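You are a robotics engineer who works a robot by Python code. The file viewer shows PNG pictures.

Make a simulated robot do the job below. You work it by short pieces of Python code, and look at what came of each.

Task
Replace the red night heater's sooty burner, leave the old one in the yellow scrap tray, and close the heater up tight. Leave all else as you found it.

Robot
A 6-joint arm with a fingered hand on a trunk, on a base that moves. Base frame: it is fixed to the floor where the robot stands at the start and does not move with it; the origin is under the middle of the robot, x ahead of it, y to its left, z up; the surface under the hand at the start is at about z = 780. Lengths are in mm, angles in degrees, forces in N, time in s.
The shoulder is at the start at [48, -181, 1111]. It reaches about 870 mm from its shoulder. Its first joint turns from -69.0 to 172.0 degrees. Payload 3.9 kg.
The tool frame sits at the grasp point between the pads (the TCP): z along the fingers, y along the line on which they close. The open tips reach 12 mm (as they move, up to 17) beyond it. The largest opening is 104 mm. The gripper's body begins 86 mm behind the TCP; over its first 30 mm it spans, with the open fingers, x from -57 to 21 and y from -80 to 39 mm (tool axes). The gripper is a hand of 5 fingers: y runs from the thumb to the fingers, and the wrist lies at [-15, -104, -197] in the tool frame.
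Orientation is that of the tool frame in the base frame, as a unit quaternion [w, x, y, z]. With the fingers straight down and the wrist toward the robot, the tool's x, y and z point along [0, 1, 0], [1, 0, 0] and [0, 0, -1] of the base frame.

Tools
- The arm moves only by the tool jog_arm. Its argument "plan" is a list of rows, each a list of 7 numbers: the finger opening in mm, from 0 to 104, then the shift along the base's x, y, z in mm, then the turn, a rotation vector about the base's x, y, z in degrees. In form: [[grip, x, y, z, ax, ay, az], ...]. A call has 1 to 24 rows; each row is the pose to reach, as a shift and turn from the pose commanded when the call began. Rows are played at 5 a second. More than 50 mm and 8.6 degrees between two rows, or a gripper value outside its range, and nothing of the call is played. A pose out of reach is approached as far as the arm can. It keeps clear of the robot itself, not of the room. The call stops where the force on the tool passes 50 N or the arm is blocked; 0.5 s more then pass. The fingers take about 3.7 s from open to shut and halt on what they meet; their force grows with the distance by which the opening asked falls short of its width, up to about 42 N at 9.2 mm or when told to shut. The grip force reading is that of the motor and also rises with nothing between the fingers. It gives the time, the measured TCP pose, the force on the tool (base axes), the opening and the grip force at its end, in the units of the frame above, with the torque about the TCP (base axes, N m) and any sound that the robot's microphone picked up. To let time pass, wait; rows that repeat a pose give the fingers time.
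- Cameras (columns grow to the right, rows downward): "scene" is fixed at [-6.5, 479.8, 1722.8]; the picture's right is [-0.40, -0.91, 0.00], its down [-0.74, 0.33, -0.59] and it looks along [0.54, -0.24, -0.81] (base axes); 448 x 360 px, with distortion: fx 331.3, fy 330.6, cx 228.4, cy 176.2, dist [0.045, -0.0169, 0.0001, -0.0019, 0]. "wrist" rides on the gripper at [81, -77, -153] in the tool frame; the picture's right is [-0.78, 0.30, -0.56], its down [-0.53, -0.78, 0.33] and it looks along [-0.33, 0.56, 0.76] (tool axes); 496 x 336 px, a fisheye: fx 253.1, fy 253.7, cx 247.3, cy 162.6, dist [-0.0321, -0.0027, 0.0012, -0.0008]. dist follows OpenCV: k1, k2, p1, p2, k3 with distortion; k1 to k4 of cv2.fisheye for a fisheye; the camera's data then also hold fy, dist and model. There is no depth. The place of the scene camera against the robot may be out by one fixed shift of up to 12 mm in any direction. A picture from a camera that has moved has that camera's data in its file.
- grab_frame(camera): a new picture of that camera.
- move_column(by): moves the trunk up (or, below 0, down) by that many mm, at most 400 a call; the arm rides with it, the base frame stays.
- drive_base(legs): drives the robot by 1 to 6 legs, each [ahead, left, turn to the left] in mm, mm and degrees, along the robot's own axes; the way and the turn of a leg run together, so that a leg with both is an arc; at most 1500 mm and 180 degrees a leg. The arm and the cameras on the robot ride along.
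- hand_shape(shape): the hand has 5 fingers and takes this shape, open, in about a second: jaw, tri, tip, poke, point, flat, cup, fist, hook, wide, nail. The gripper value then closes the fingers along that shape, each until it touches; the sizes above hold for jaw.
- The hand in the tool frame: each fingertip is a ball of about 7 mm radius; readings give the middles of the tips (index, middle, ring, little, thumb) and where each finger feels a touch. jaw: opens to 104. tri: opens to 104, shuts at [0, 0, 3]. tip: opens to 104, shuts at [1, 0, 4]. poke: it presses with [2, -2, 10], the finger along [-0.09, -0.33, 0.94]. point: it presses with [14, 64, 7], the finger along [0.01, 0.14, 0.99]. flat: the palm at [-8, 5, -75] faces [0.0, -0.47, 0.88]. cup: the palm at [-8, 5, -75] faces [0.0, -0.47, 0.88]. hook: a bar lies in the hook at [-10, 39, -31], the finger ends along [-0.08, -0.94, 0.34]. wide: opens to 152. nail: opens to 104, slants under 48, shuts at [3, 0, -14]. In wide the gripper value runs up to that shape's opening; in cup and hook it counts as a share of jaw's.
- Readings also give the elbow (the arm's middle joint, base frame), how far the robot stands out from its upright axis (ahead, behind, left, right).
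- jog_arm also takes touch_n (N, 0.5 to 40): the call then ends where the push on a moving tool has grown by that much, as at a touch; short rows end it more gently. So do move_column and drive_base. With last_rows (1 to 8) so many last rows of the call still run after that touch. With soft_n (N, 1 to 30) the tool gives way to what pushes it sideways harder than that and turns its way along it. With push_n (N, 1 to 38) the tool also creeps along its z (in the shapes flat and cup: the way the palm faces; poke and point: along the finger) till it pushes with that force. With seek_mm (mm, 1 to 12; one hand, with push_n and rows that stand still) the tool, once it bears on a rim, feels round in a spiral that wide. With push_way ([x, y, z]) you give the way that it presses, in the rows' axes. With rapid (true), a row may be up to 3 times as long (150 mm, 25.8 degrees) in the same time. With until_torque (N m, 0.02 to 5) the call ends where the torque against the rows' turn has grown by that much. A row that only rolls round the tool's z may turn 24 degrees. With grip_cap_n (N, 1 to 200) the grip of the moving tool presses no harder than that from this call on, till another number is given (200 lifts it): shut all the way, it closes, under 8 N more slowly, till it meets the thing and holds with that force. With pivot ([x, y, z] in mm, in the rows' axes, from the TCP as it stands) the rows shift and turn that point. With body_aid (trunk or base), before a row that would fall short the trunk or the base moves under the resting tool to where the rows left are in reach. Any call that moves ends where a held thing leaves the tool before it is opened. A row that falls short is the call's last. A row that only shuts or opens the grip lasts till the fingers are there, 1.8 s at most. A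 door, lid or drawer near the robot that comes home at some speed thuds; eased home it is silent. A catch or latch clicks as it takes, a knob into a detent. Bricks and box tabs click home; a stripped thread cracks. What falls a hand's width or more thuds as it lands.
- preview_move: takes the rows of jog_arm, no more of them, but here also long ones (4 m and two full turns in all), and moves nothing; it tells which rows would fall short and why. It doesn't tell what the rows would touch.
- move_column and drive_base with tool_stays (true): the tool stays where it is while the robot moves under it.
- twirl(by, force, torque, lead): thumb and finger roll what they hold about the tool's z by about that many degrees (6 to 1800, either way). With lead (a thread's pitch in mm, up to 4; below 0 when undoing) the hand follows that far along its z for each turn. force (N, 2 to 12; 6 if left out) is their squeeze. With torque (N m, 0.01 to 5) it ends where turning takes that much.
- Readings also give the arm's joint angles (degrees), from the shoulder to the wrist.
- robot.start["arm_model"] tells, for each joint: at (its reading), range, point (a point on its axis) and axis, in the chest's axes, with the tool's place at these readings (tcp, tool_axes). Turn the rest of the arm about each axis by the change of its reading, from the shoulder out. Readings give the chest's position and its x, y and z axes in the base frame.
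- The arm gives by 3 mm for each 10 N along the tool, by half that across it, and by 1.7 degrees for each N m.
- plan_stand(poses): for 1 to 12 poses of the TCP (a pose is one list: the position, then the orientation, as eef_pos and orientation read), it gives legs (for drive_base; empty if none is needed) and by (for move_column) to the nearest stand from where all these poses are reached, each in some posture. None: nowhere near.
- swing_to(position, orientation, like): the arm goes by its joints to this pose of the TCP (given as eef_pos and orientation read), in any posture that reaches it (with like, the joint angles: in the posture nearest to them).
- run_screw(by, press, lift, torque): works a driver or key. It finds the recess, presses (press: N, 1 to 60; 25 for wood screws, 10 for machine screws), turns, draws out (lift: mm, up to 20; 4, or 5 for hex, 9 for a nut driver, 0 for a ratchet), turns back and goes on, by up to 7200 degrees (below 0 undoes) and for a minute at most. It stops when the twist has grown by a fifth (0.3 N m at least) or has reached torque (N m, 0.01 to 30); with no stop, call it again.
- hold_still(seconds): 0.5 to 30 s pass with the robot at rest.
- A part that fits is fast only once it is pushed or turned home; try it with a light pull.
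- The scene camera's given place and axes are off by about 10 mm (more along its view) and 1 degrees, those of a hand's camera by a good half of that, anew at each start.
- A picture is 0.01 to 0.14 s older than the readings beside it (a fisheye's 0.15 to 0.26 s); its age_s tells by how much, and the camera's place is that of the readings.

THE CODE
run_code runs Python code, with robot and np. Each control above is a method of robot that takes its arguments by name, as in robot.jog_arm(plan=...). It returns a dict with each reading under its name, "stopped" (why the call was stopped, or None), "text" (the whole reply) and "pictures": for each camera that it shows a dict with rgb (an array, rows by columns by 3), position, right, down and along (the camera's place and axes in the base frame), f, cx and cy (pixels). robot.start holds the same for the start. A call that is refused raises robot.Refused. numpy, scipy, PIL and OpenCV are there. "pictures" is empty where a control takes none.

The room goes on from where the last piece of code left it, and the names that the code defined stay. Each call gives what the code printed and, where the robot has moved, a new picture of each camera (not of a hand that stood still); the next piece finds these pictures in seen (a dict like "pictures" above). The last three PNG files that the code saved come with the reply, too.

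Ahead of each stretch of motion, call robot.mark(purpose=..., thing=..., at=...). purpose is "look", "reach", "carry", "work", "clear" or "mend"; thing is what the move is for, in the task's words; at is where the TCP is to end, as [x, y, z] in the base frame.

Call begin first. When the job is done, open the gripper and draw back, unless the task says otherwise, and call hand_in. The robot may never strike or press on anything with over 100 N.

Request:
begin()

```text
The code runs in /workdir/runs/start0.
time: 0.0
eef_pos: [480.4, -313.5, 1064.7]
orientation: [-0.001, 0.707, 0.707, 0.0]
force: [0.2, -0.3, 0.1]
wrist_torque: [-0.02, 0.03, 0.03]
gripper_width: 103.8
grasp_force: 0.0
shape: jaw
fingertips: [[5.5, 58.2, 2.7], [-10.1, 59.4, 3.7], [-27.7, 58.7, -0.3], [-43.7, 56.6, -19.5], [-0.2, -59.1, 2.1]]
joint angles: [7.4, 141.4, 0.0, 128.4, 101.5, -30.2, 50.5]
elbow: [84.2, -389.7, 1367.3]
trunk travel left (down, up): [-222.0, 235.0]
robot x, y, heading: [-3.9, -0.6, -0.3]
stands out: [556.0, 284.0, 284.0, 469.0]
chest position: [10.7, -3.2, 1115.9]
chest axes: [[0.9892, 0.0005, -0.1464], [0.0, 1.0, 0.0031], [0.1464, -0.0031, 0.9892]]
at 0 s; pictures: scene, wrist
```

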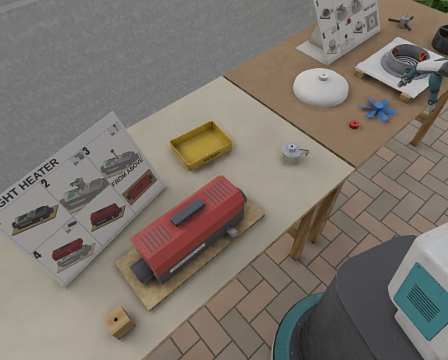

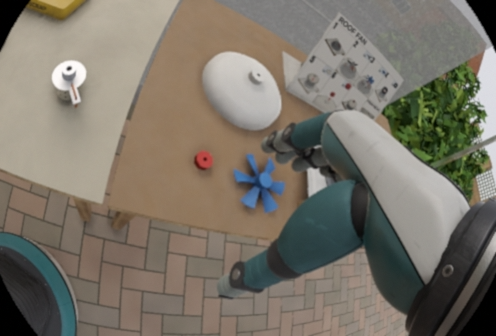

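```python
from PIL import Image
import cv2
s=robot.start
for k,v in s.items():
    if k not in('pictures','text'): print(k,v)
for c,p in s['pictures'].items():
    print(c,{k:v for k,v in p.items() if k!='rgb'})
def grab(cam,n=1):
    ims=[];
    for i in range(n):
        r=robot.grab_frame(camera=cam); p=r['pictures'][cam]; ims.append(p['rgb'].astype(float))
    p=dict(p); p['rgb']=np.clip(np.mean(ims,0),0,255).astype(np.uint8); return p
def crop(p,box,sc,name):
    im=Image.fromarray(p['rgb']).crop(box); im=im.resize((int(im.width*sc),int(im.height*sc)),Image.LANCZOS); im.save(name)
S0=grab('scene',6)
crop(S0,(0,100,180,300),6,'a.png')
crop(S0,(95,110,325,345),5,'b.png')
crop(S0,(0,0,448,360),3,'c.png')
```

```text
stopped None
time 0.0
eef_pos [480.4, -313.5, 1064.7]
orientation [-0.001, 0.707, 0.707, 0.0]
force [0.2, -0.3, 0.1]
wrist_torque [-0.02, 0.03, 0.03]
gripper_width 103.8
grasp_force 0.0
shape jaw
fingertips [[5.5, 58.2, 2.7], [-10.1, 59.4, 3.7], [-27.7, 58.7, -0.3], [-43.7, 56.6, -19.5], [-0.2, -59.1, 2.1]]
joint angles [7.4, 141.4, 0.0, 128.4, 101.5, -30.2, 50.5]
elbow [84.2, -389.7, 1367.3]
trunk travel left (down, up) [-222.0, 235.0]
robot x, y, heading [-3.9, -0.6, -0.3]
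stands out [556.0, 284.0, 284.0, 469.0]
chest position [10.7, -3.2, 1115.9]
chest axes [[0.9892, 0.0005, -0.1464], [0.0, 1.0, 0.0031], [0.1464, -0.0031, 0.9892]]
arm_model {'at': [7.37, 141.43, 0.0, 128.38, 101.48, -30.17, 50.55], 'range': [[-66.0, 170.0], [-23.0, 147.0], [0.0, 0.0], [2.0, 144.0], [-164.0, 164.0], [-115.0, 115.0], [-172.0, 172.0]], 'point': [[38.5, -108.2, 1.3], [38.4, -177.9, 1.5], [28.4, -239.5, 78.6], [34.5, -383.4, 262.5], [132.0, -360.6, 246.2], [338.6, -320.2, 201.8], [377.8, -320.4, 163.2]], 'axis': [[-0.0005, -1.0, 0.0031], [-0.9916, 0.0001, -0.1294], [0.0, 0.0, 0.0], [-0.0803, 0.7838, 0.6158], [0.8403, 0.3856, -0.3811], [0.5414, -0.6332, 0.5532], [0.7124, -0.0039, -0.7017]], 'slides': [False, False, False, False, False, False, False], 'tcp': [470.8, -306.2, 21.9], 'tool_axes': [[0.0007, 1.0, -0.0049], [0.9892, 0.0, 0.1467], [0.1467, -0.0049, -0.9892]]}
scene {'position': array([  -6.5,  479.8, 1722.8]), 'right': array([-0.4046, -0.9145,  0.    ]), 'down': array([-0.7414,  0.328 , -0.5855]), 'along': array([ 0.5354, -0.2369, -0.8107]), 'f': 331.3, 'cx': 228.4, 'cy': 176.2, 'fy': 330.6, 'dist': array([ 0.045 , -0.0169,  0.0001, -0.0019,  0.    ]), 'model': 'radial', 'age_s': 0.087}
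wrist {'position': array([ 403.9, -230.3, 1218.6]), 'right': array([ 0.2969, -0.7763,  0.556 ]), 'down': array([-0.7772, -0.5348, -0.3316]), 'along': array([ 0.5548, -0.3338, -0.7621]), 'f': 253.1, 'cx': 247.3, 'cy': 162.6, 'fy': 253.7, 'dist': array([-0.0321, -0.0027,  0.0012, -0.0008]), 'model': 'fisheye', 'age_s': 0.164}
at 0 s; pictures: a.png, b.png, c.png
```

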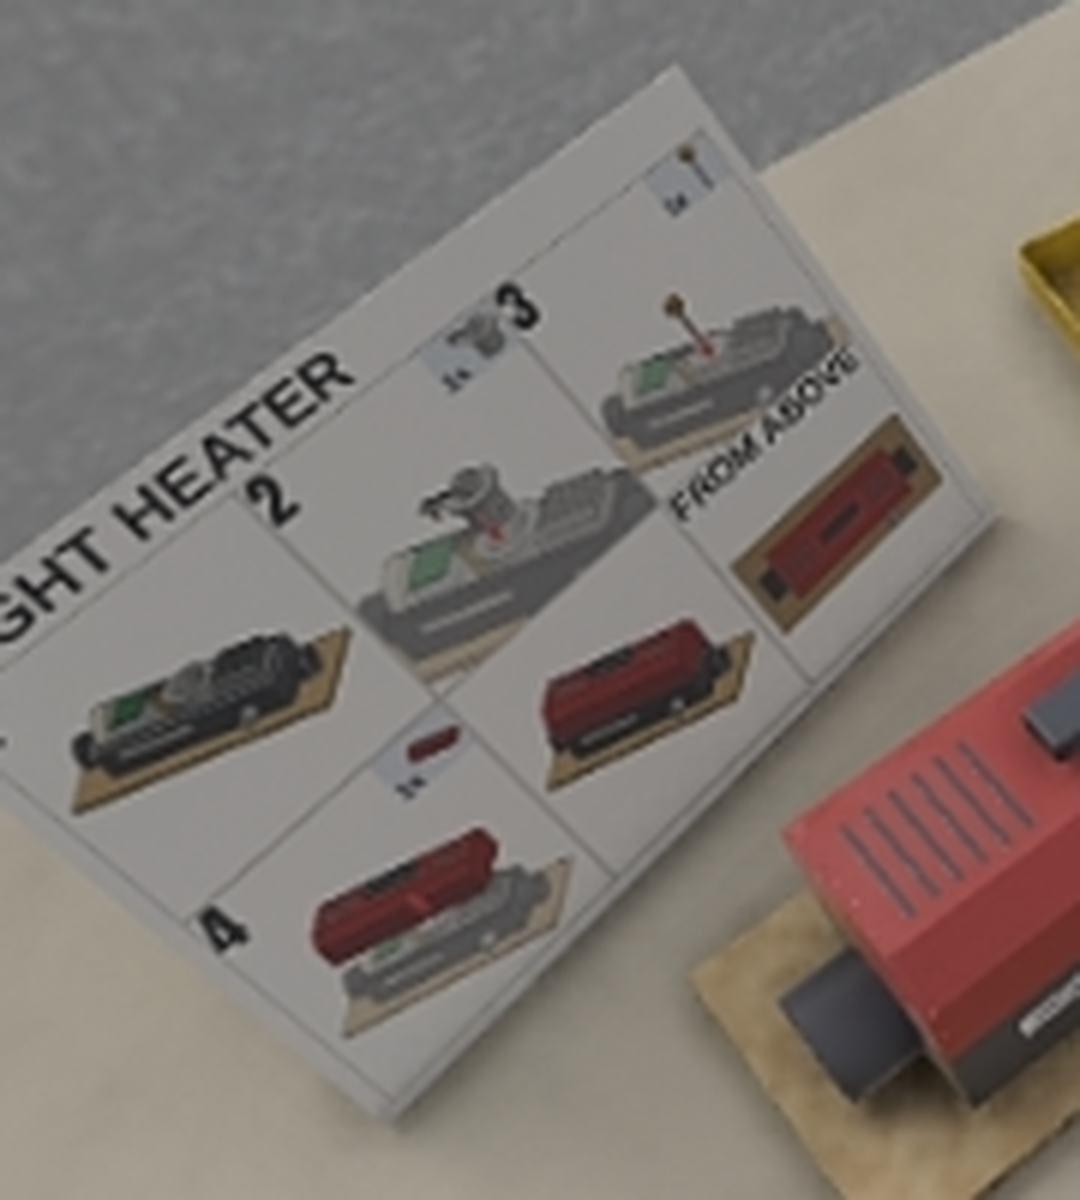

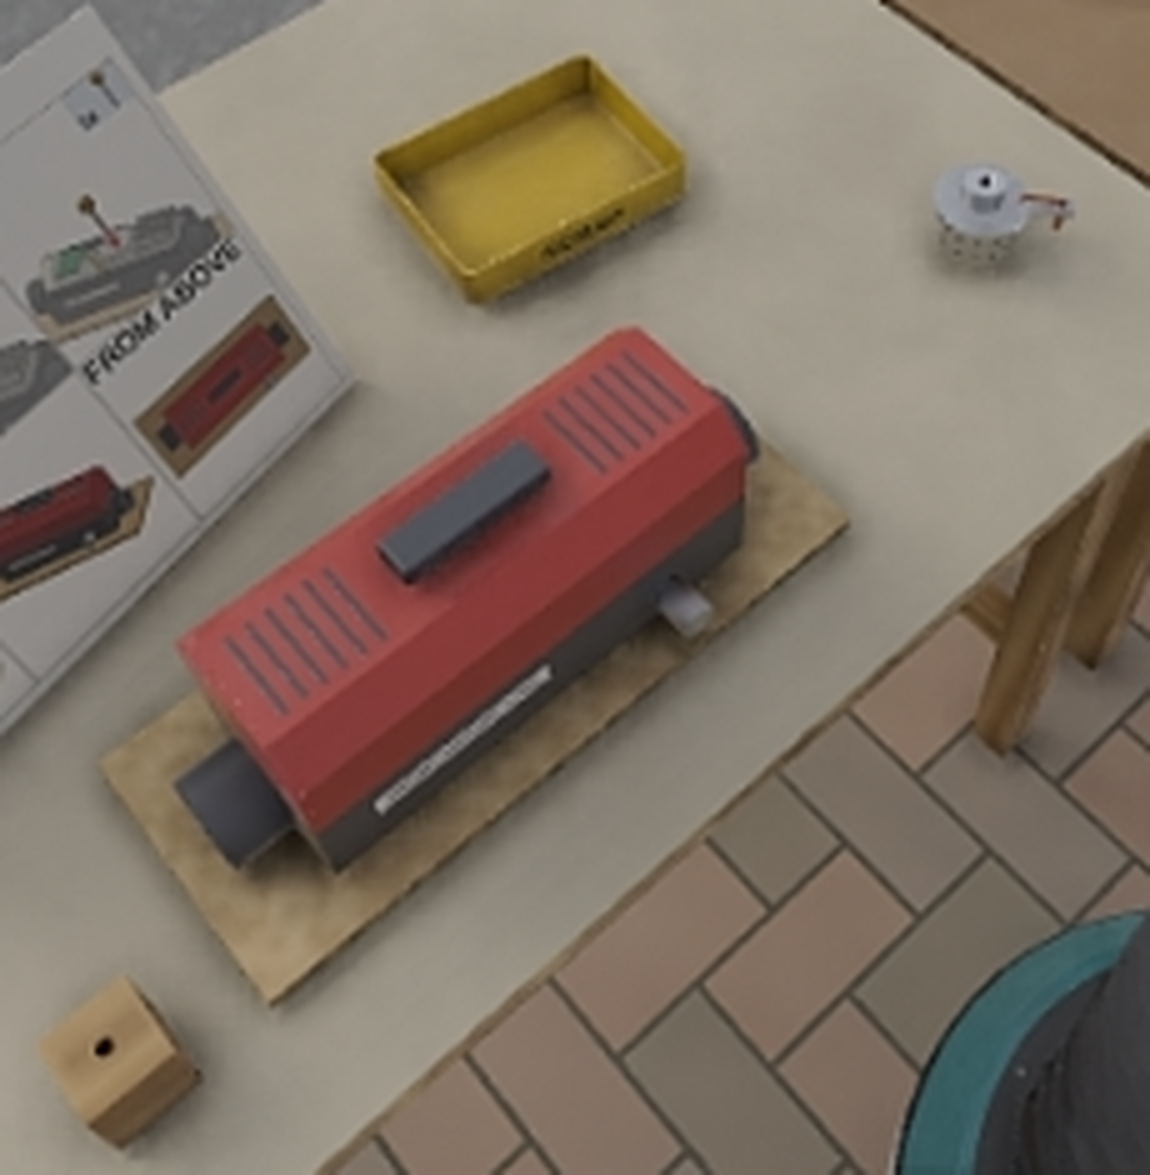

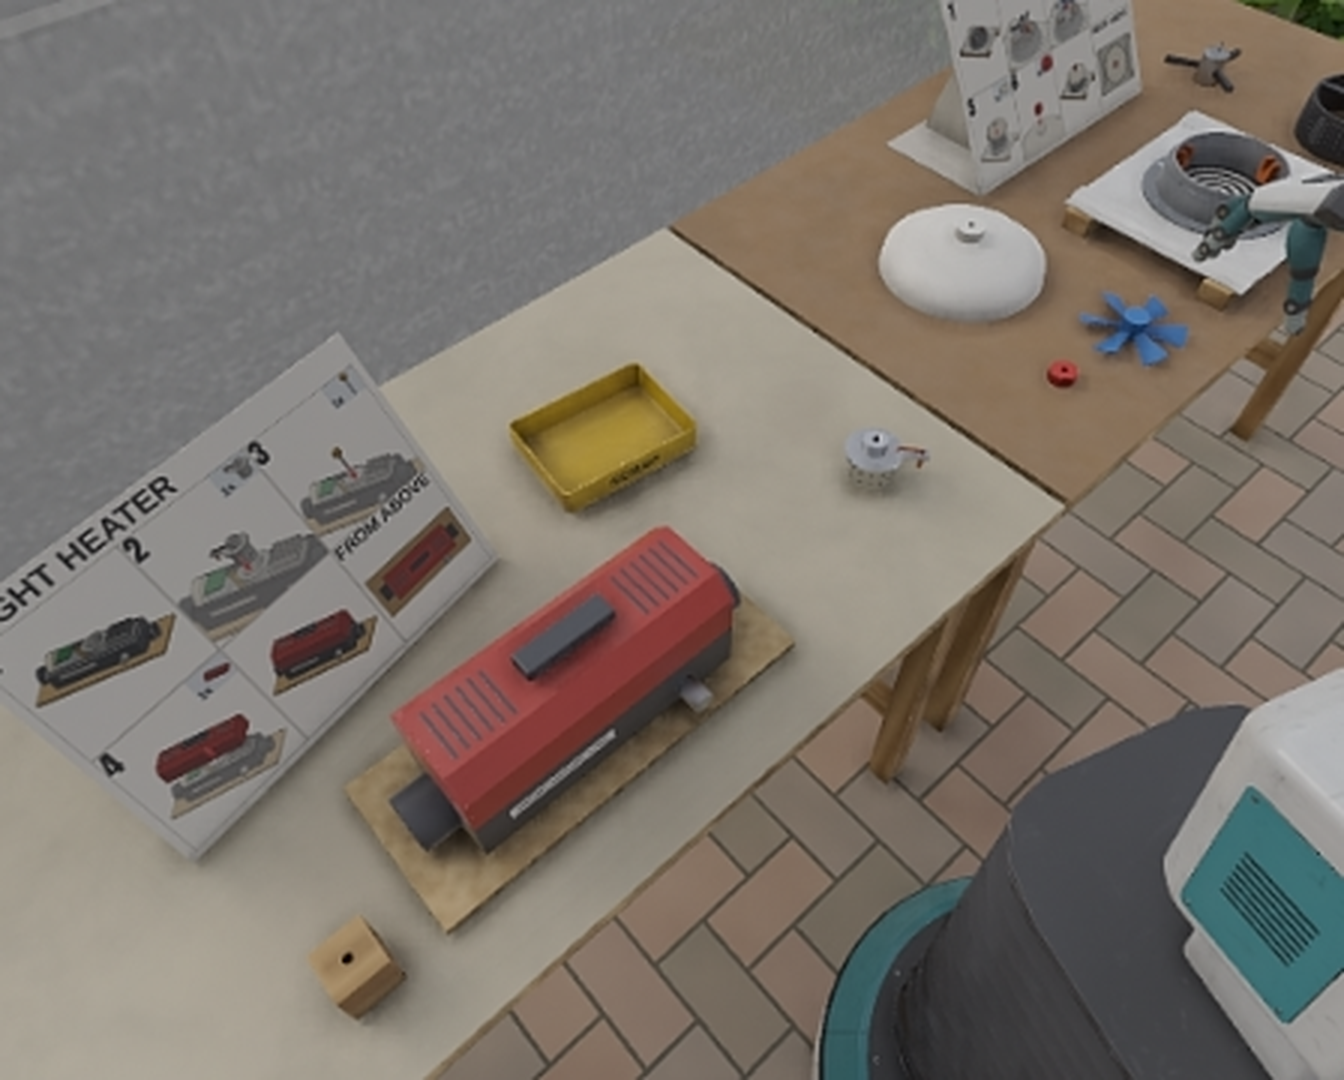

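```python
from scipy.spatial.transform import Rotation as Rot
from scipy.optimize import least_squares
np.set_printoptions(precision=1,suppress=True,linewidth=160)
def KD(p): return np.array([[p['f'],0,p['cx']],[0,p['fy'],p['cy']],[0,0,1.]]),np.array(p['dist'],float)
def RC(p):
    R=np.array([p['right'],p['down'],p['along']],float).T
    u,_,vt=np.linalg.svd(R); return u@vt
def ray(p,uv):
    K,D=KD(p); a=np.array(uv,float).reshape(-1,1,2)
    n=(cv2.fisheye.undistortPoints(a,K,D) if p['model']=='fisheye' else cv2.undistortPoints(a,K,D)).reshape(-1,2)
    d=np.c_[n,np.ones(len(n))]@RC(p).T
    d/=np.linalg.norm(d,axis=1)[:,None]
    return d[0] if np.ndim(uv)==1 else d
def onz(p,uv,z):
    d=ray(p,uv); o=np.array(p['position'],float)
    return o+d*((z-o[2])/d[...,2])[...,None]
def proj(p,X):
    K,D=KD(p); Xc=(np.array(X,float).reshape(-1,3)-p['position'])@RC(p)
    if p['model']=='fisheye': uv=cv2.fisheye.projectPoints(Xc.reshape(-1,1,3),np.zeros(3),np.zeros(3),K,D)[0]
    else: uv=cv2.projectPoints(Xc,np.zeros(3),np.zeros(3),K,D)[0]
    uv=uv.reshape(-1,2); return uv[0] if np.ndim(X)==1 else uv
def tri(obs):
    A=np.zeros((3,3));b=np.zeros(3)
    for p,uv in obs:
        d=ray(p,uv);M=np.eye(3)-np.outer(d,d);A+=M;b+=M@p['position']
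    X=np.linalg.solve(A,b)
    return X,[round(float(np.linalg.norm(np.cross(X-p['position'],ray(p,uv)))),1) for p,uv in obs]
def unc(box,sc,x,y): return np.array([box[0]+x/sc-0.5,box[1]+y/sc-0.5])
W0=grab('wrist',6)
crop(W0,(0,0,240,240),5,'a.png')
B=lambda x,y:unc((95,110),5,x,y)
C=lambda x,y:unc((0,0),3,x,y)
for n,uv,z in [('board fl',B(272,1003),790),('board fr',B(848,520),790),('board bl',B(101,765),790),('table corner',C(1064,507),780),('table edge',C(430,1075),780),('table back',C(668,228),780),('back2',C(385,383),780),('burner base',B(978,250),780),('tray',B(530,190),780),('block',B(120,1140),780),('sign l',C(197,860),780),('sign r',C(497,563),780)]:
    print(n,onz(S0,uv,z))
def ortho(p,z,xr,yr,sc,name):
    xs=np.arange(xr[1],xr[0],-1/sc); ys=np.arange(yr[1],yr[0],-1/sc)
    Y,X=np.meshgrid(ys,xs); P=np.c_[X.ravel(),Y.ravel(),np.full(X.size,z)]
    uv=proj(p,P).reshape(X.shape+(2,)).astype(np.float32)
    im=cv2.remap(p['rgb'],uv[...,0],uv[...,1],cv2.INTER_CUBIC)
    st=100 if xr[1]-xr[0]>400 else (50 if xr[1]-xr[0]>150 else 10)
    ov=im.copy()
    for x in range(int(np.ceil(xr[0]/st)*st),int(xr[1]),st):
        r=int(round((xr[1]-x)*sc)); cv2.line(ov,(0,r),(im.shape[1],r),(0,255,255),1); cv2.putText(im,str(x),(2,r-2),0,0.45,(0,0,255),1);cv2.putText(ov,str(x),(2,r-2),0,0.45,(0,0,255),1)
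    for y in range(int(np.ceil(yr[0]/st)*st),int(yr[1]),st):
        c=int(round((yr[1]-y)*sc)); cv2.line(ov,(c,0),(c,im.shape[0]),(0,255,255),1); cv2.putText(im,str(y),(c+2,12),0,0.45,(0,0,255),1);cv2.putText(ov,str(y),(c+2,12),0,0.45,(0,0,255),1)
    im=cv2.addWeighted(im,0.7,ov,0.3,0)
    if name: Image.fromarray(im).save(name)
    return im
ortho(S0,780,(150,1000),(-200,1000),1,'b.png');
```

```text
board fl [291.6 579.3 790. ]
board fr [427.9 162.3 790. ]
board bl [459.9 633.7 790. ]
table corner [ 466.2 -218.4  780. ]
table edge [191.5 624.2 780. ]
table back [1137.     4.1  780. ]
back2 [991.4 467.4 780. ]
burner base [594.  -31.5 780. ]
tray [779.8 246.  780. ]
block [261.9 669.  780. ]
sign l [453.  774.9 780. ]
sign r [661.2 420.8 780. ]
at 0 s; pictures: a.png, b.png
```

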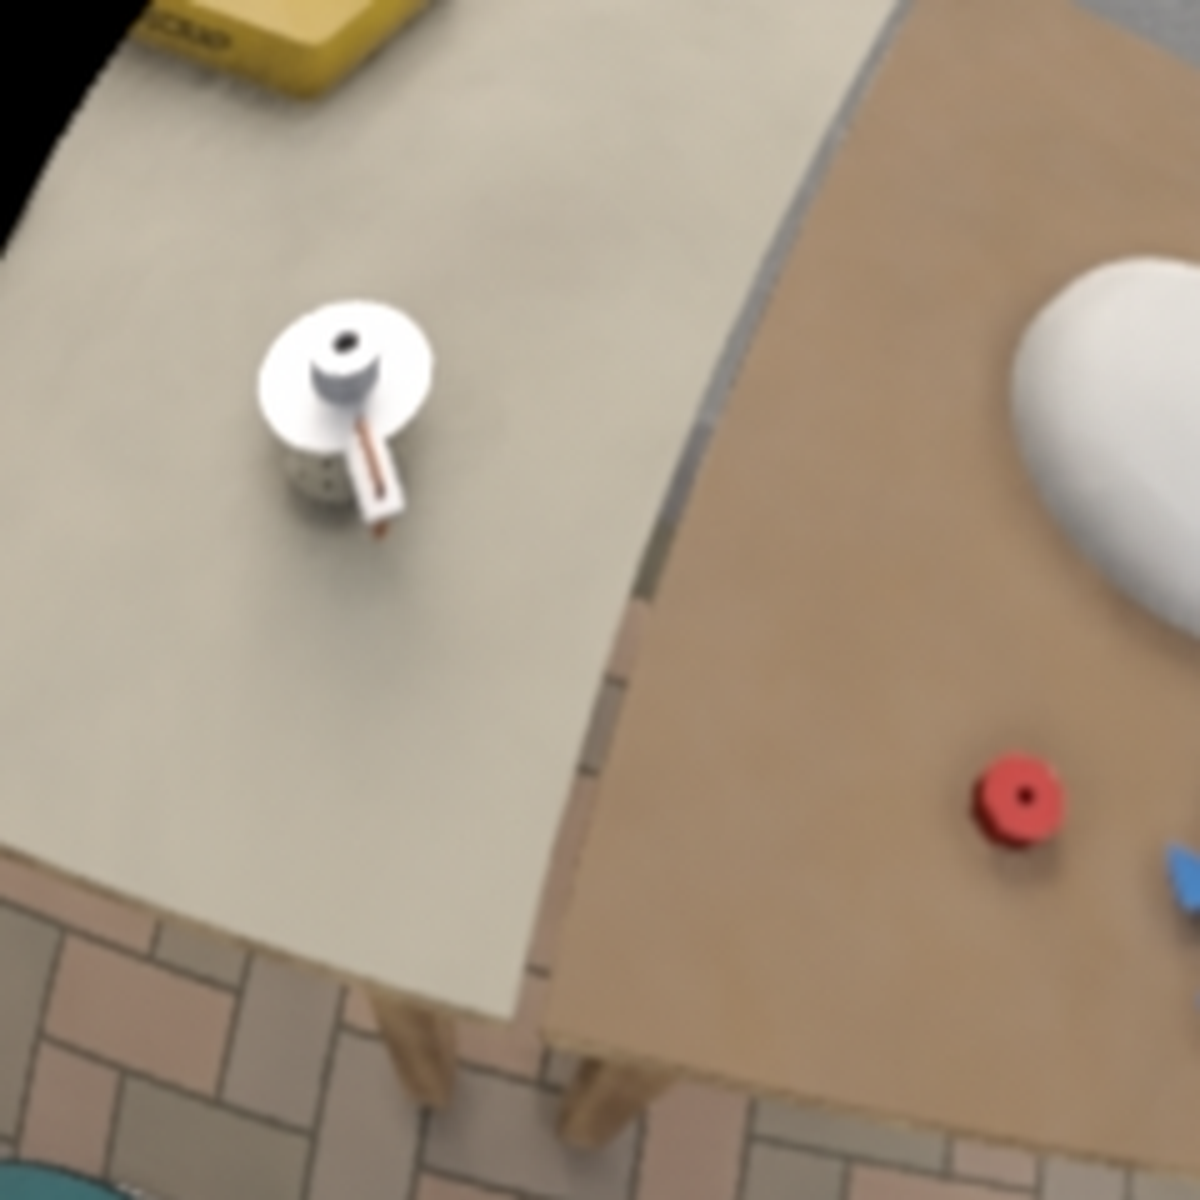

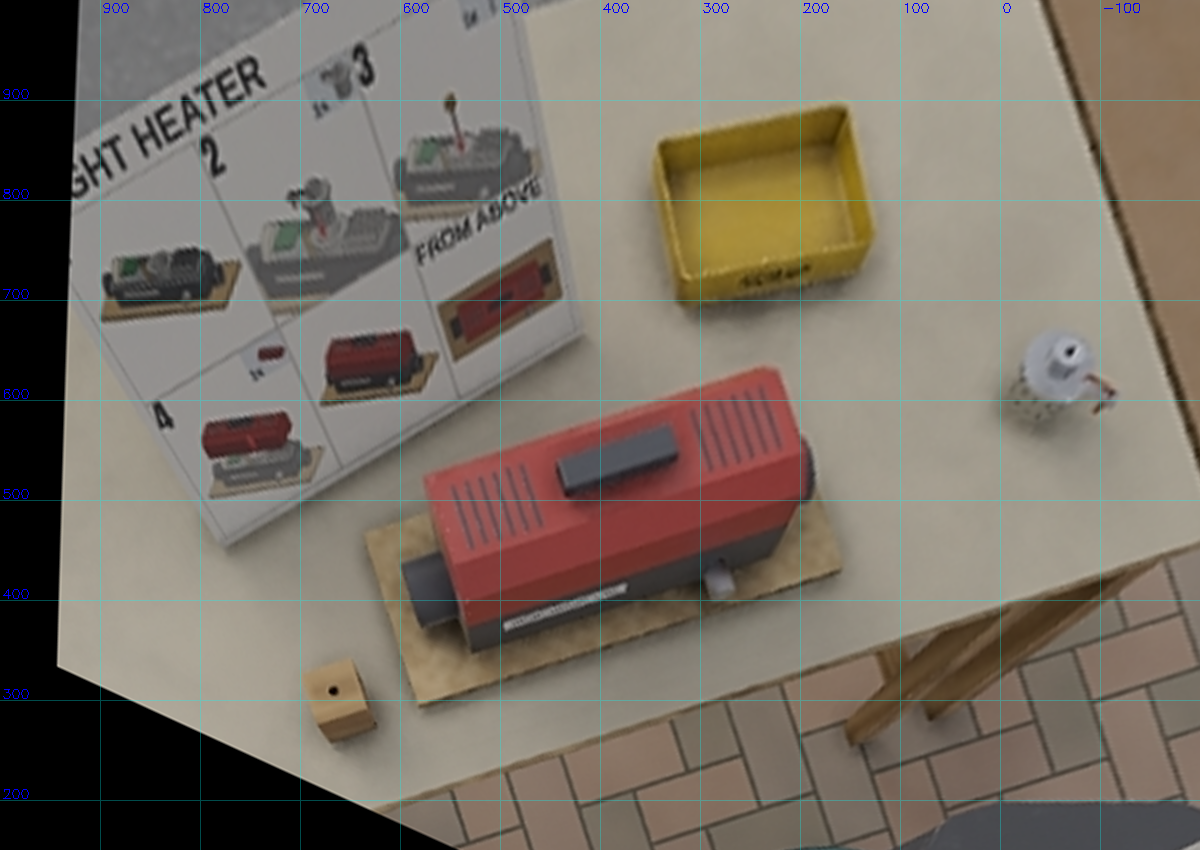

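```python
A=lambda x,y:unc((0,0),5,x,y)
print('burner hole',tri([(S0,B(986,181)),(W0,A(346,342))]))
print('red knob',tri([(S0,C(1064,370)),(W0,A(1025,796))]))
print('corner',tri([(S0,C(1064,507)),(W0,A(514,1018))]))
print('pipe tip',tri([(S0,B(1057,226)),(W0,A(380,538))]))
print('arm end',tri([(S0,B(1070,210)),(W0,A(386,515))]))
AM=s['arm_model']
def fk(q):
    R=np.eye(3);t=np.zeros(3);pts=[]
    for i in range(7):
        a=np.array(AM['axis'][i]);p=np.array(AM['point'][i]); pts.append(R@p+t)
        if np.linalg.norm(a)<.5: continue
        Ri=Rot.from_rotvec(a/np.linalg.norm(a)*np.radians(q[i]-AM['at'][i])).as_matrix()
        t=t+R@(p-Ri@p);R=R@Ri
    return R@np.array(AM['tcp'])+t,R@np.array(AM['tool_axes']).T,pts
def Rdown(yaw):
    return Rot.from_euler('z',yaw,degrees=True).as_matrix()@np.array([[0,1,0],[1,0,0],[0,0,-1.]])
def quat(R):
    x,y,z,w=Rot.from_matrix(R).as_quat(); return [float(w),float(x),float(y),float(z)]
def Rq(q): return Rot.from_quat([q[1],q[2],q[3],q[0]]).as_matrix()
TH=18.1
U=np.array([np.cos(np.radians(TH)),np.sin(np.radians(TH)),0]);V=np.array([-U[1],U[0],0]);Z=np.array([0,0,1.])
def T(u,v,z): return U*u+V*v+Z*z
def uv_(P): return np.array([np.dot(P,U),np.dot(P,V),P[2]])
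def pose(P,yaw): return [float(x) for x in P]+quat(Rdown(yaw))
ps=[pose(T(545,241,935),TH),pose(T(545,241,1060),TH),pose(T(480,538,870),TH+30),pose(T(555,-214,845),TH+20),pose(T(800,0,860),TH-10),pose(T(670,-160,880),TH)]
print(robot.plan_stand(poses=ps))
crop(S0,(270,130,320,180),20,'a.png')
crop(S0,(50,140,145,220),12,'b.png')
crop(W0,(200,90,400,310),5,'c.png')
```

```text
burner hole (array([602.8, -24. , 863.6]), [9.5, 9.5])
red knob (array([ 633.3, -319.8,  823.5]), [8.6, 8.6])
corner (array([ 470.1, -205.4,  794.2]), [11.0, 11.0])
pipe tip (array([573.4, -71. , 822.6]), [8.7, 8.7])
arm end (array([571.1, -75.3, 842.2]), [9.9, 9.9])
{'stopped': None, 'text': 'legs: None\nby: None', 'legs': None, 'by': None, 'pictures': {}}
at 0 s; pictures: scene, wrist, a.png, b.png, c.png
```

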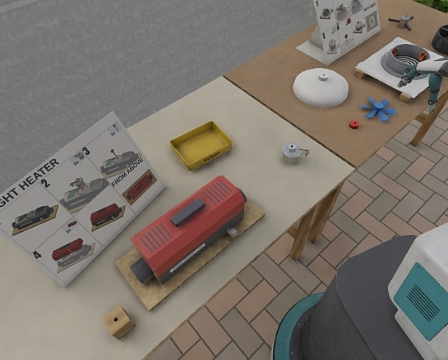

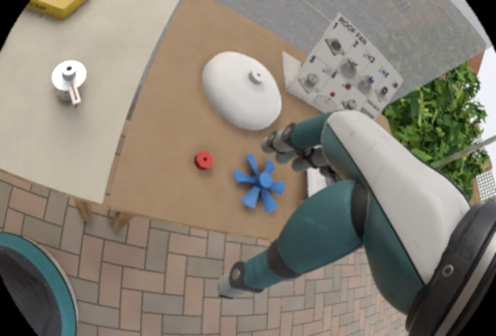

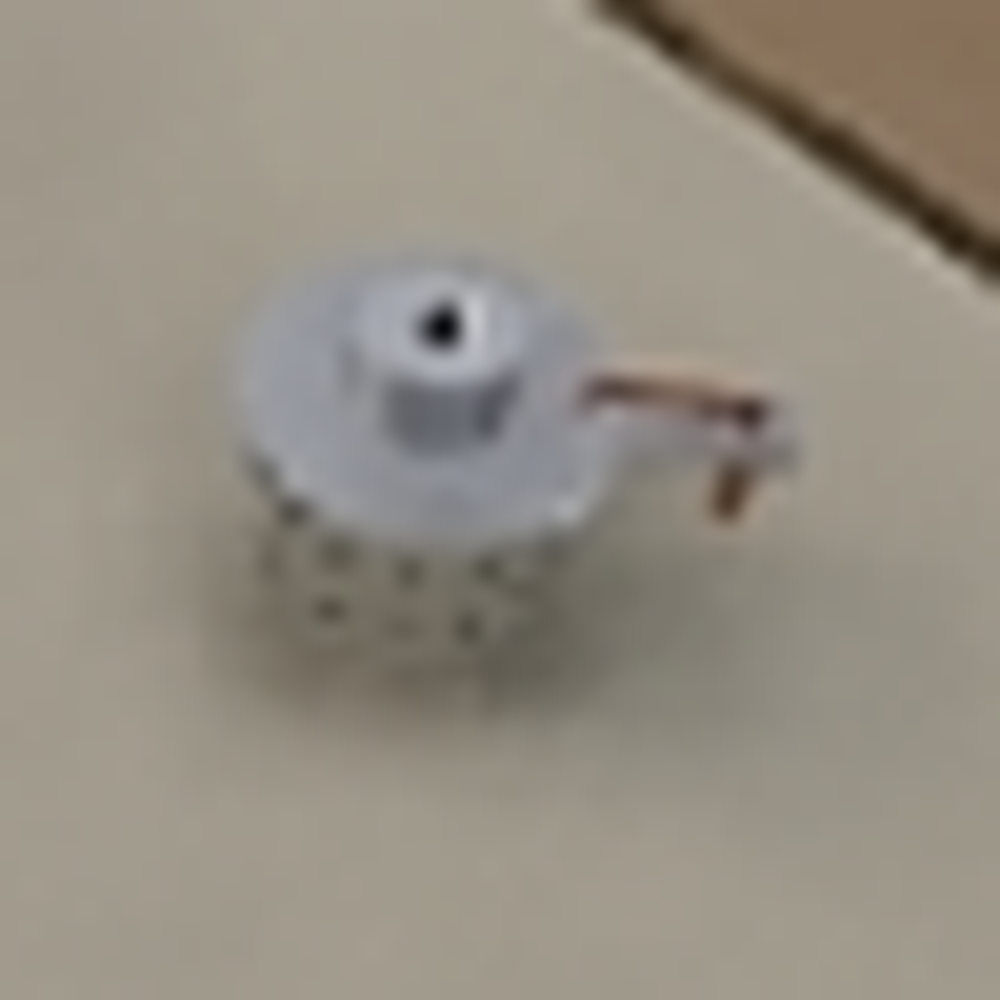

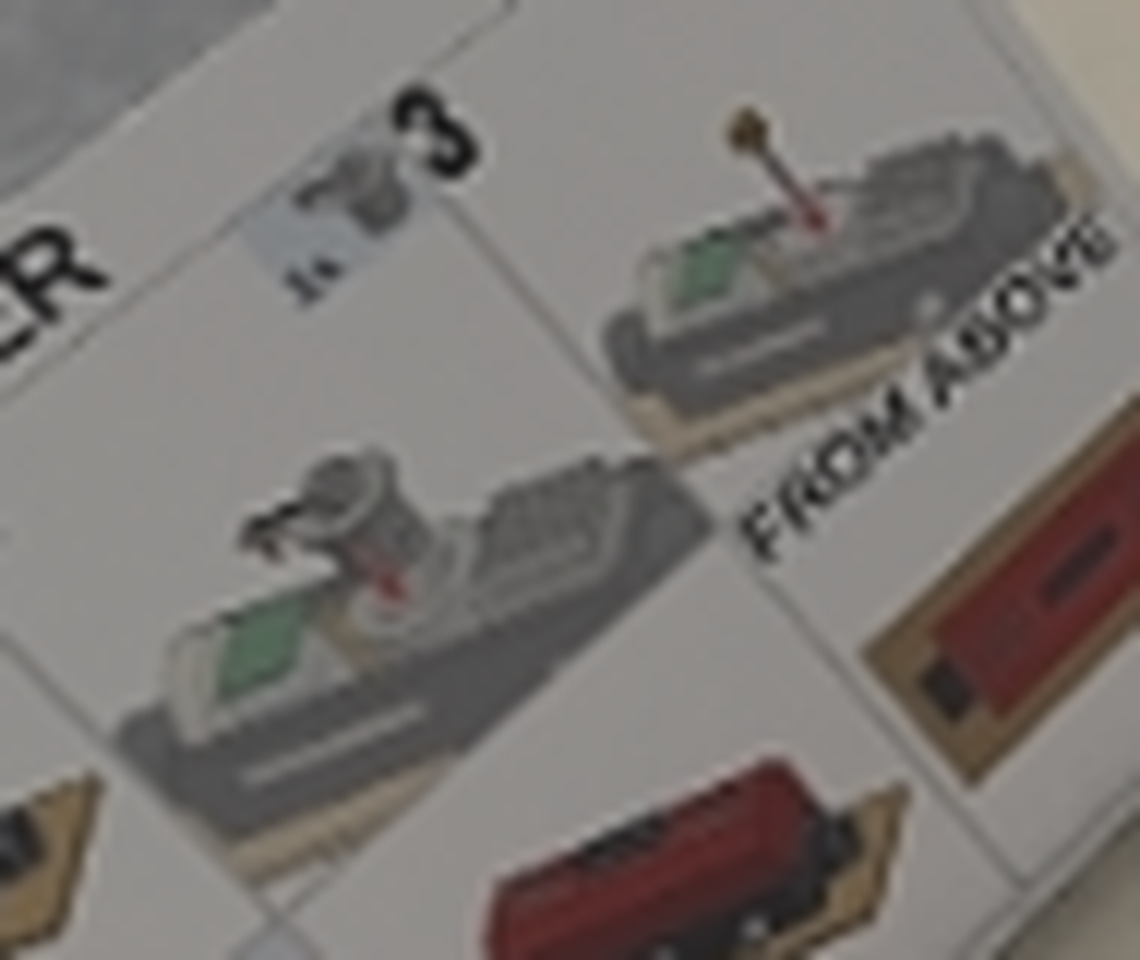

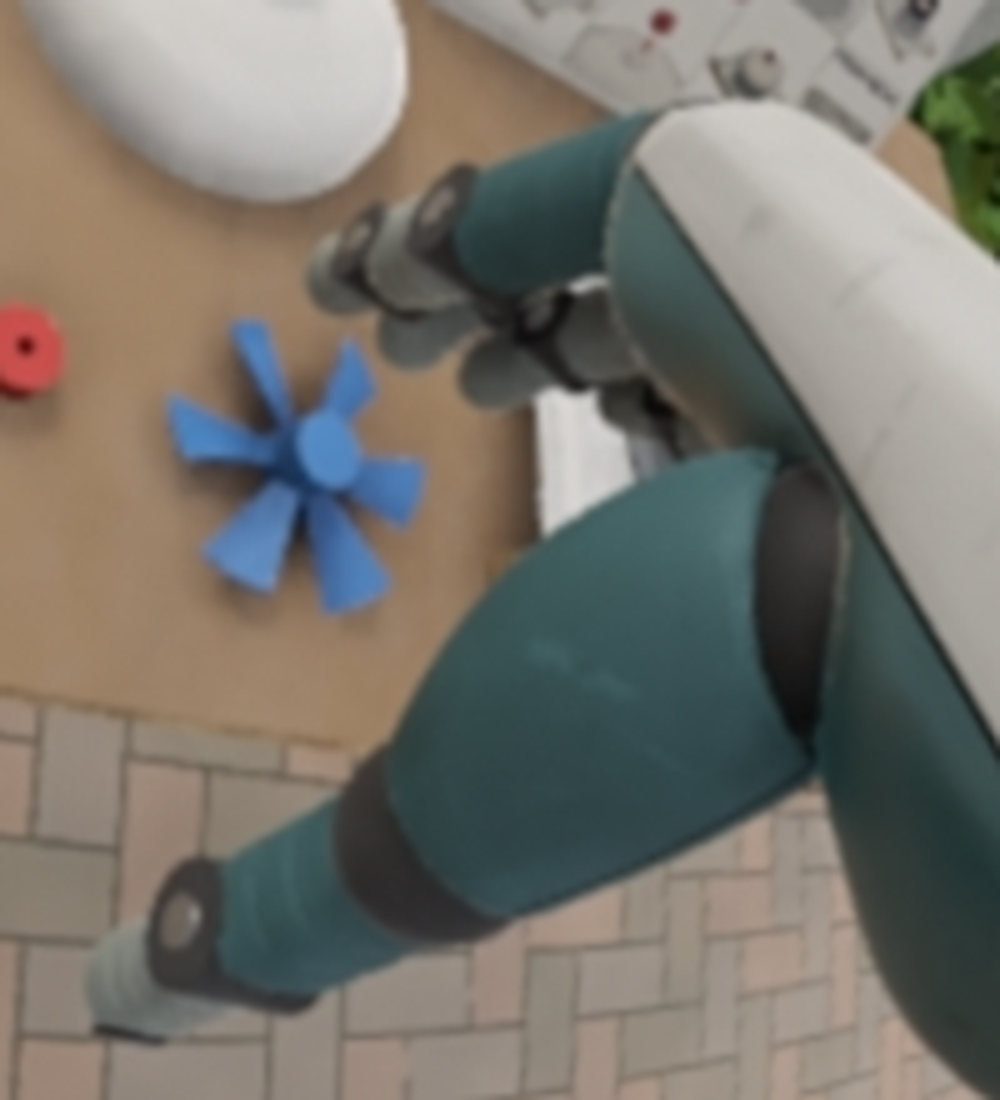

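```python
idx=[0,1,3,4,5,6]
lo=np.array([AM['range'][i][0] for i in idx]);hi=np.array([AM['range'][i][1] for i in idx])
def full(x): return [x[0],x[1],0,x[2],x[3],x[4],x[5]]
def ik(P,R,cp,cR,q0=None):
    Pc=cR.T@(P-cp);Rc=cR.T@R
    x0=np.array(AM['at'] if q0 is None else q0,float)[idx]; x0=np.clip(x0,lo+.01,hi-.01)
    def f(x):
        p,r,_=fk(full(x)); return np.r_[p-Pc,300*Rot.from_matrix(r@Rc.T).as_rotvec()]
    r=least_squares(f,x0,bounds=(lo,hi),max_nfev=60)
    q=full(r.x); pts=fk(q)[2]
    return np.array(q),np.linalg.norm(r.fun),cp+cR@pts[3]
cR0=np.array(s['chest axes']).T; cp0=np.array(s['chest position'])
def chest(u,v,h,dz=0):
    Rz=Rot.from_euler('z',h,degrees=True).as_matrix()
    return T(u,v,dz)+Rz@(cp0-np.array([-3.9,-0.6,0])),Rz@cR0
tg=[('cover',T(545,241,935),0),('cover up',T(545,241,1060),0),('screw',T(545,241,900),0),('screw+30',T(545,241,900),30),('screw-40',T(545,241,900),-40),('screw-60',T(545,241,900),-60),('block',T(480,538,880),30),('block up',T(480,538,960),30),('new+20',T(555,-214,850),20),('new+50',T(555,-214,850),50),('new+70',T(555,-214,850),70),('tray',T(810,0,860),-10),('park',T(670,-160,880),0),('parkL',T(520,760,880),30)]
for st in [(40,200,TH),(40,300,TH),(40,400,TH),(40,250,TH+20)]:
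    print(st)
    cp,cR=chest(*st)
    for n,P,y in tg:
        q,e,el=ik(P,Rdown(TH+y),cp,cR,[30,100,0,90,90,-30,30]); print('  ',n,q,round(e,1),uv_(el))
for sub in ([0,1,2],[0,1,3],[0,1,4],[0,1,5],[0,1,2,3],[0,1,3,4,5]):
    print(sub,robot.plan_stand(poses=[ps[i] for i in sub])['text'])
```

```text
(40, 200, 18.1)
   cover [-18.9 147.    0.  140.8  -7.5 -26.6 160. ] 189.6 [ 246.6 -160.7 1344.1]
   cover up [ -1.1 147.    0.  140.7   5.7 -12.5 152.7] 195.1 [ 167.9 -160.7 1380. ]
   screw [-24.6 147.    0.  139.9 -11.2 -30.4 161.9] 191.1 [ 268.8 -160.7 1327.8]
   screw+30 [  45.2  -23.     0.   107.6    5.3 -114.7  -19.3] 98.3 [299.3 148.8 885.3]
   screw-40 [-24.  147.    0.  144.   13.8 -36.3 172. ] 243.1 [ 266.7 -160.7 1329.6]
   screw-60 [-21.5 147.    0.  144.   32.1 -33.5 172. ] 276.2 [ 256.9 -160.7 1337. ]
   block [ 91.5 -23.    0.    2.   41.9 -65.8 -26.5] 314.0 [ 398.8  148.8 1104.4]
   block up [104.  -23.    0.    2.   41.2 -76.1 -16.8] 316.4 [ 393.   148.8 1170.7]
   new+20 [ 21.6  57.9   0.  108.2  65.1 -75.4  -3.3] 0.0 [ 162.3 -260.8  947. ]
   new+50 [ 34.   52.6   0.   94.3  80.1 -90.6 -39.4] 0.0 [ 206.6 -243.4  943. ]
   new+70 [  44.1   46.1    0.    83.1   80.4 -106.5  -60.1] 0.0 [ 251.2 -219.   942.7]
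   tray [ 73.   -4.4   0.   40.6 -10.6 -69.3  13.9] 0.0 [403.8  45.2 997. ]
   park [ 49.7  21.5   0.   89.6  21.4 -94.   -0.1] 0.0 [ 318.7 -101.5  899.7]
   parkL [ 83.6 -23.    0.    2.   66.5 -51.8 -51.7] 434.2 [ 395.   148.8 1062.7]
(40, 300, 18.1)
   cover [-19.5 147.    0.  137.6   4.2 -24.9 148. ] 111.6 [ 248.8  -60.7 1342.6]
   cover up [ -1.7 147.    0.  140.   23.8 -15.6 133.1] 124.6 [ 170.6  -60.7 1379.2]
   screw [-25.1 147.    0.  136.3  -1.1 -28.  151.7] 112.1 [ 270.7  -60.7 1326.2]
   screw+30 [  40.3  -23.     0.   116.6   -3.3 -115.   -26.1] 28.6 [279.5 248.8 868.7]
   screw-40 [-24.3 147.    0.  144.   21.6 -41.9 166.1] 168.6 [ 267.8  -60.7 1328.6]
   screw-60 [-23.2 147.    0.  144.   34.8 -41.5 172. ] 201.0 [ 263.5  -60.7 1332. ]
   block [  45.5  -23.     0.    93.1   22.7 -105.9  -13.8] 261.1 [300.7 248.8 886.6]
   block up [  59.   -23.     0.    91.4   25.1 -115.    -4.2] 262.6 [347.3 248.8 941.2]
   new+20 [ 25.7  64.    0.   90.2  76.3 -72.5 -19.8] 0.0 [ 164.7 -177.7  981.4]
   new+50 [ 45.3  53.7   0.   70.8  78.9 -96.6 -57.5] 0.0 [ 234.4 -147.3  972.8]
   new+70 [  60.7   46.2    0.    52.8   68.5 -112.2  -82.4] 0.0 [ 292.4 -119.2  994.8]
   tray [ 76.2   5.3   0.   35.1  -1.6 -66.2   5.9] 0.0 [ 409.2   89.1 1014.4]
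   park [ 53.2  33.    0.   77.1  32.7 -87.   -7. ] 0.0 [309.7 -60.8 935.7]
   parkL [ 88.1 -23.    0.    2.   54.  -56.9 -38.1] 364.9 [ 397.9  248.8 1086.6]
(40, 400, 18.1)
   cover [-19.3 147.    0.  134.6  21.3 -24.6 130.8] 39.9 [ 248.3   39.3 1343. ]
   cover up [  0.2 147.    0.  138.6  50.  -19.2 106.8] 65.1 [ 161.6   39.3 1381.7]
   screw [-25.4 147.    0.  132.7  13.5 -26.7 137.2] 38.5 [ 271.7   39.3 1325.5]
   screw+30 [  36.7   -1.1    0.   124.1   19.7 -115.   -15.1] 23.3 [276.  225.7 834.1]
   screw-40 [-23.7 147.    0.  141.   32.8 -44.1 155.7] 98.6 [ 265.6   39.3 1330.4]
   screw-60 [-22.9 147.    0.  142.8  42.9 -47.5 165.9] 131.8 [ 262.3   39.3 1332.9]
   block [  38.1  -23.     0.   111.8   16.2 -114.6  -16.4] 191.1 [269.8 348.8 861.6]
   block up [  48.3  -23.     0.   107.6   17.7 -115.   -11.1] 198.2 [311.2 348.8 896.8]
   new+20 [ 46.9  57.8   0.   60.2  70.7 -82.9 -43.6] 0.0 [226.1 -60.5 992. ]
   new+50 [ 79.8  48.8   0.   21.2  51.1 -98.2 -89.3] 15.5 [ 309.   -29.4 1070.2]
   new+70 [  80.9   47.2    0.    21.    47.9 -106.7 -105.4] 41.5 [ 316.2  -23.3 1072.2]
   tray [ 87.6  13.9   0.   12.    5.1 -53.7  -4.3] 9.1 [ 413.9  139.9 1080.6]
   park [ 65.9  38.4   0.   51.4  36.3 -79.4 -23.2] 0.0 [327.5  13.8 997.2]
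   parkL [ 91.5 -23.    0.    2.   43.1 -62.2 -28.1] 302.9 [ 398.8  348.8 1104.8]
(40, 250, 38.1)
   cover [-16.  147.    0.  144.   34.5 -39.4 137.5] 42.1 [ 346.   -22.5 1351.7]
   cover up [  5.1 147.    0.  144.   62.  -31.6 112.9] 69.3 [ 255.9  -55.3 1386.5]
   screw [-22.8 147.    0.  142.4  27.6 -41.7 143. ] 39.6 [ 372.   -13.  1333.2]
   screw+30 [-23.7 146.3   0.  135.   15.8 -24.7 126.2] 0.0 [ 375.4  -15.3 1328.6]
   screw-40 [-22.3 147.    0.  144.   46.9 -49.2 163.2] 106.0 [ 370.   -13.8 1334.8]
   screw-60 [-21.3 147.    0.  144.   59.  -49.6 172. ] 138.0 [ 366.3  -15.1 1337.7]
   block [  48.7  -23.     0.    92.7    1.5 -104.4   -2.4] 179.3 [313.8 295.2 898.3]
   block up [-14.7 147.    0.  142.4 -18.6 -24.4 164.9] 248.6 [ 341.   -24.3 1354.8]
   new+20 [-15.6  97.8   0.   60.9 138.6 -54.1 -46.3] 103.0 [ 306.2 -194.1 1139.9]
   new+50 [-16.   98.2   0.   56.1 149.6 -69.3 -78.9] 59.7 [ 307.2 -193.3 1141.8]
   new+70 [-13.5  97.8   0.   57.6 147.4 -78.1 -92.9] 30.8 [ 305.3 -194.3 1142. ]
   tray [ 54.2  28.4   0.   70.   10.3 -82.4  17.2] 0.0 [421.1  29.2 930.1]
   park [  3.8  86.6   0.   92.3  71.2 -55.2  27.5] 33.5 [ 290.9 -202.2 1089.4]
   parkL [ 93.8 -23.    0.    2.   23.9 -53.5  -1.8] 240.9 [ 394.7  324.6 1117. ]
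[0, 1, 2] legs: [[-150.0, 150.0, 0.0], [0.0, 0.0, 60.0]]
by: 0.0
[0, 1, 3] legs: [[-75.0, 0.0, 0.0], [0.0, 0.0, 60.0]]
by: 200.0
[0, 1, 4] legs: [[75.0, 525.0, 0.0], [0.0, 0.0, 15.0]]
by: -100.0
[0, 1, 5] legs: [[0.0, 0.0, 60.0]]
by: 200.0
[0, 1, 2, 3] legs: None
by: None
[0, 1, 3, 4, 5] legs: None
by: None
at 0 s; pictures: scene, wrist
```

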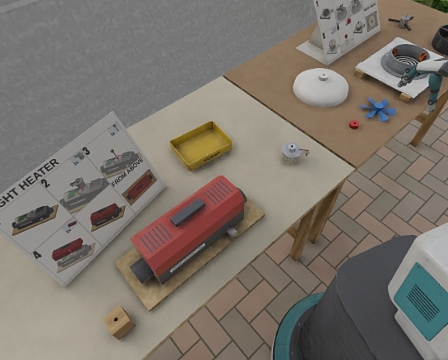

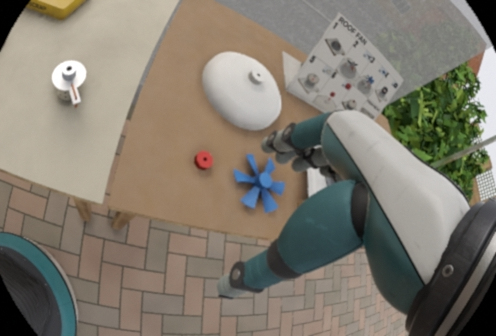

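```python
import time
AX=[np.array(a)/max(np.linalg.norm(a),1e-9) for a in AM['axis']];PT=[np.array(p) for p in AM['point']]
def skew(a): return np.array([[0,-a[2],a[1]],[a[2],0,-a[0]],[-a[1],a[0],0]])
KS=[skew(a) for a in AX];KS2=[k@k for k in KS];TA=np.array(AM['tool_axes']).T;TC=np.array(AM['tcp']);AT=np.array(AM['at'])
def fkJ(x):
    R=np.eye(3);t=np.zeros(3);pts=[];axs=[]
    for j,i in enumerate(idx):
        pts.append(R@PT[i]+t);axs.append(R@AX[i]);a=np.radians(x[j]-AT[i])
        Ri=np.eye(3)+np.sin(a)*KS[i]+(1-np.cos(a))*KS2[i]
        t=t+R@(PT[i]-Ri@PT[i]);R=R@Ri
    p=R@TC+t;pts=np.array(pts);axs=np.array(axs)
    return p,R@TA,np.r_[np.cross(axs,p-pts).T,300*axs.T]*np.pi/180,pts
def ik(P,R,cp,cR,q0):
    Pc=cR.T@(P-cp);Rc=cR.T@R;x=np.clip(np.array(q0,float)[idx],lo,hi)
    for it in range(25):
        p,r,J,pts=fkJ(x);e=np.r_[Pc-p,300*cv2.Rodrigues(Rc@r.T)[0].ravel()]
        if np.linalg.norm(e)<.2:break
        d=np.linalg.solve(J.T@J+.05*np.eye(6),J.T@e);d*=min(1,25/np.abs(d).max());x=np.clip(x+d,lo,hi)
    return np.array(full(x)),np.linalg.norm(e),cp+cR@pts[2]
UP=[-10,135,0,110,70,-30,70];DN=[30,50,0,90,60,-80,0]
def wmap(z,yaw,cp,cR):
    out=[]
    for x in range(850,249,-50):
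        l='%4d '%x
        for y in range(150,-751,-50):
            a=ik(np.array([x,y,z]),Rdown(yaw),cp,cR,UP);b=ik(np.array([x,y,z]),Rdown(yaw),cp,cR,DN)
            ua=any(k[1]<1 and k[0][1]>=92 for k in(a,b));db=any(k[1]<1 and k[0][1]<92 for k in(a,b))
            l+='B' if ua and db else 'u' if ua else 'd' if db else ('|' if y==0 else '.')
        out.append(l)
    return out
t0=time.time()
for dz,z in[(0,880),(0,1040),(150,880)]:
    print('dz',dz,'z',z,'yaws -40,0,40,80; columns y=150..-750')
    ms=[wmap(z,yaw,cp0+[0,0,dz],cR0) for yaw in(-40,0,40,80)]
    for r in zip(*ms):print('  '.join(r))
print(time.time()-t0)
```

```text
dz 0 z 880 yaws -40,0,40,80; columns y=150..-750
 850 ...|...............   850 ...|...............   850 ...|...............   850 ...|...............
 800 ...|...............   800 ...|...............   800 ...|...............   800 ...|...............
 750 ...|.ddddddd.......   750 ...ddddddddd.......   750 ...ddddd...........   750 ...|...............
 700 ...|.ddddddddd.....   700 ...|ddddddddBd.....   700 ..ddddddddd........   700 ...|...............
 650 ...|..dddddddddd...   650 ...|.dddddddddB....   650 ...dddddddBBd......   650 .ddddddddd.........
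 600 ...|..ddddddBBBBB..   600 ...|.ddddBBBdddd...   600 ...|dddddBBBBd.....   600 ..dd......ud.......
 550 ...|...dddBBBBBBBB.   550 ...|..ddBBBBBBBdd..   550 ...|.dddBBddddd....   550 ...|.....u.........
 500 ...|...dddBBBBBBBBB   500 ...|..ddBBBBBBBBdd.   500 ...|...dBddddddd...   500 ...|...uuddd.......
 450 ...|....duuB......d   450 ...|...uuB.......d.   450 ...|...BBB....ddd..   450 ...|...udddddd.....
 400 ...|....d..........   400 ...|..............d   400 ...|..u.........d..   400 ...|..udddddddd....
 350 ...|...............   350 ...|...............   350 ...|.............d.   350 ...|...du......d...
 300 ...|...............   300 ...|...............   300 ...|...............   300 ...|...............
 250 ...|...............   250 ...|...............   250 ...|...............   250 ...|...............
dz 0 z 1040 yaws -40,0,40,80; columns y=150..-750
 850 ...|...............   850 ...|...............   850 ...|...............   850 ...|...............
 800 ...|...............   800 ...|...............   800 ...|...............   800 ...|...............
 750 ...|..ddddd........   750 ...dddddddd........   750 ...|.d.............   750 ...|...............
 700 ...|.ddddddddd.....   700 ...|ddddddddd......   700 ..ddddddddd........   700 ...|...............
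 650 ...|..dddddddddd...   650 ...|.dddddddddd....   650 ...dddddddBd.......   650 .ddd...............
 600 ...|..d....ddBBBB..   600 ...|.......ddBdd...   600 ...|.......ddd.....   600 ...|...............
 550 ...|........uBBBBB.   550 ...|.......uBBBBd..   550 ...|..........d....   550 ...|...............
 500 ...|.......uuuBBBBB   500 ...|.....uuBBBBBB..   500 ...|......dddd.d...   500 ...|...............
 450 ...|......uuud..duu   450 ...|....uuu.....uB.   450 ...|.....BBBBBB....   450 ...|...............
 400 ...|..............B   400 ...|.............u.   400 ...|....B......u...   400 ...|....dddBuu.....
 350 ...|...............   350 ...|..............u   350 ...|............B..   350 ...|...ddu.........
 300 ...|...............   300 ...|...............   300 ...|.............u.   300 ...|...d...........
 250 ...|...............   250 ...|...............   250 ...|...............   250 ...|...............
dz 150 z 880 yaws -40,0,40,80; columns y=150..-750
 850 ...|...............   850 ...|...............   850 ...|...............   850 ...|...............
 800 ...|...............   800 ...|...............   800 ...|...............   800 ...|...............
 750 ...|...............   750 ...|dddddd.........   750 ...|...............   750 ...|...............
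 700 ...|ddddddddd......   700 ...|ddddddddd......   700 ..dddddddd.........   700 ...|...............
 650 ...|.dddddddddd....   650 ...|dddddddddd.....   650 ...ddddddddd.......   650 ..dddddd...........
 600 ...|..ddddddBBdd...   600 ...|.dddddddBdd....   600 ...dddddddBdd......   600 ..ddddddddd........
 550 ...|...ddddBBBBBd..   550 ...|..dddBdddBBd...   550 ...|ddddddBBddd....   550 ...ddddddddd.......
 500 ...|...dddBBBBBBBd.   500 ...|..ddBBBdddBBd..   500 ...|.ddddBBBBBd....   500 ...dddddBBBddd.....
 450 ...|....dBBBBBBBBdd   450 ...|..ddBBBBdddddd.   450 ...|.ddddddBdddd...   450 ...|ddddBBddddd....
 400 ...|....dBBBd....Bd   400 ...|...BBBd.....dd.   400 ...|.ddBddd..uddd..   400 ...|..dBBdddddd....
 350 ...|....dBBd.......   350 ...|...BBd.......dd   350 ...|..BBd......dd..   350 ...|..dBdddddddd...
 300 ...|....d.d........   300 ...|....u.........d   300 ...|............d..   300 ...|..dBB.....dd...
 250 ...|...............   250 ...|...............   250 ...|.............d.   250 ...|............d..
15.247330904006958
at 0 s; pictures: none, as the robot has not moved
```

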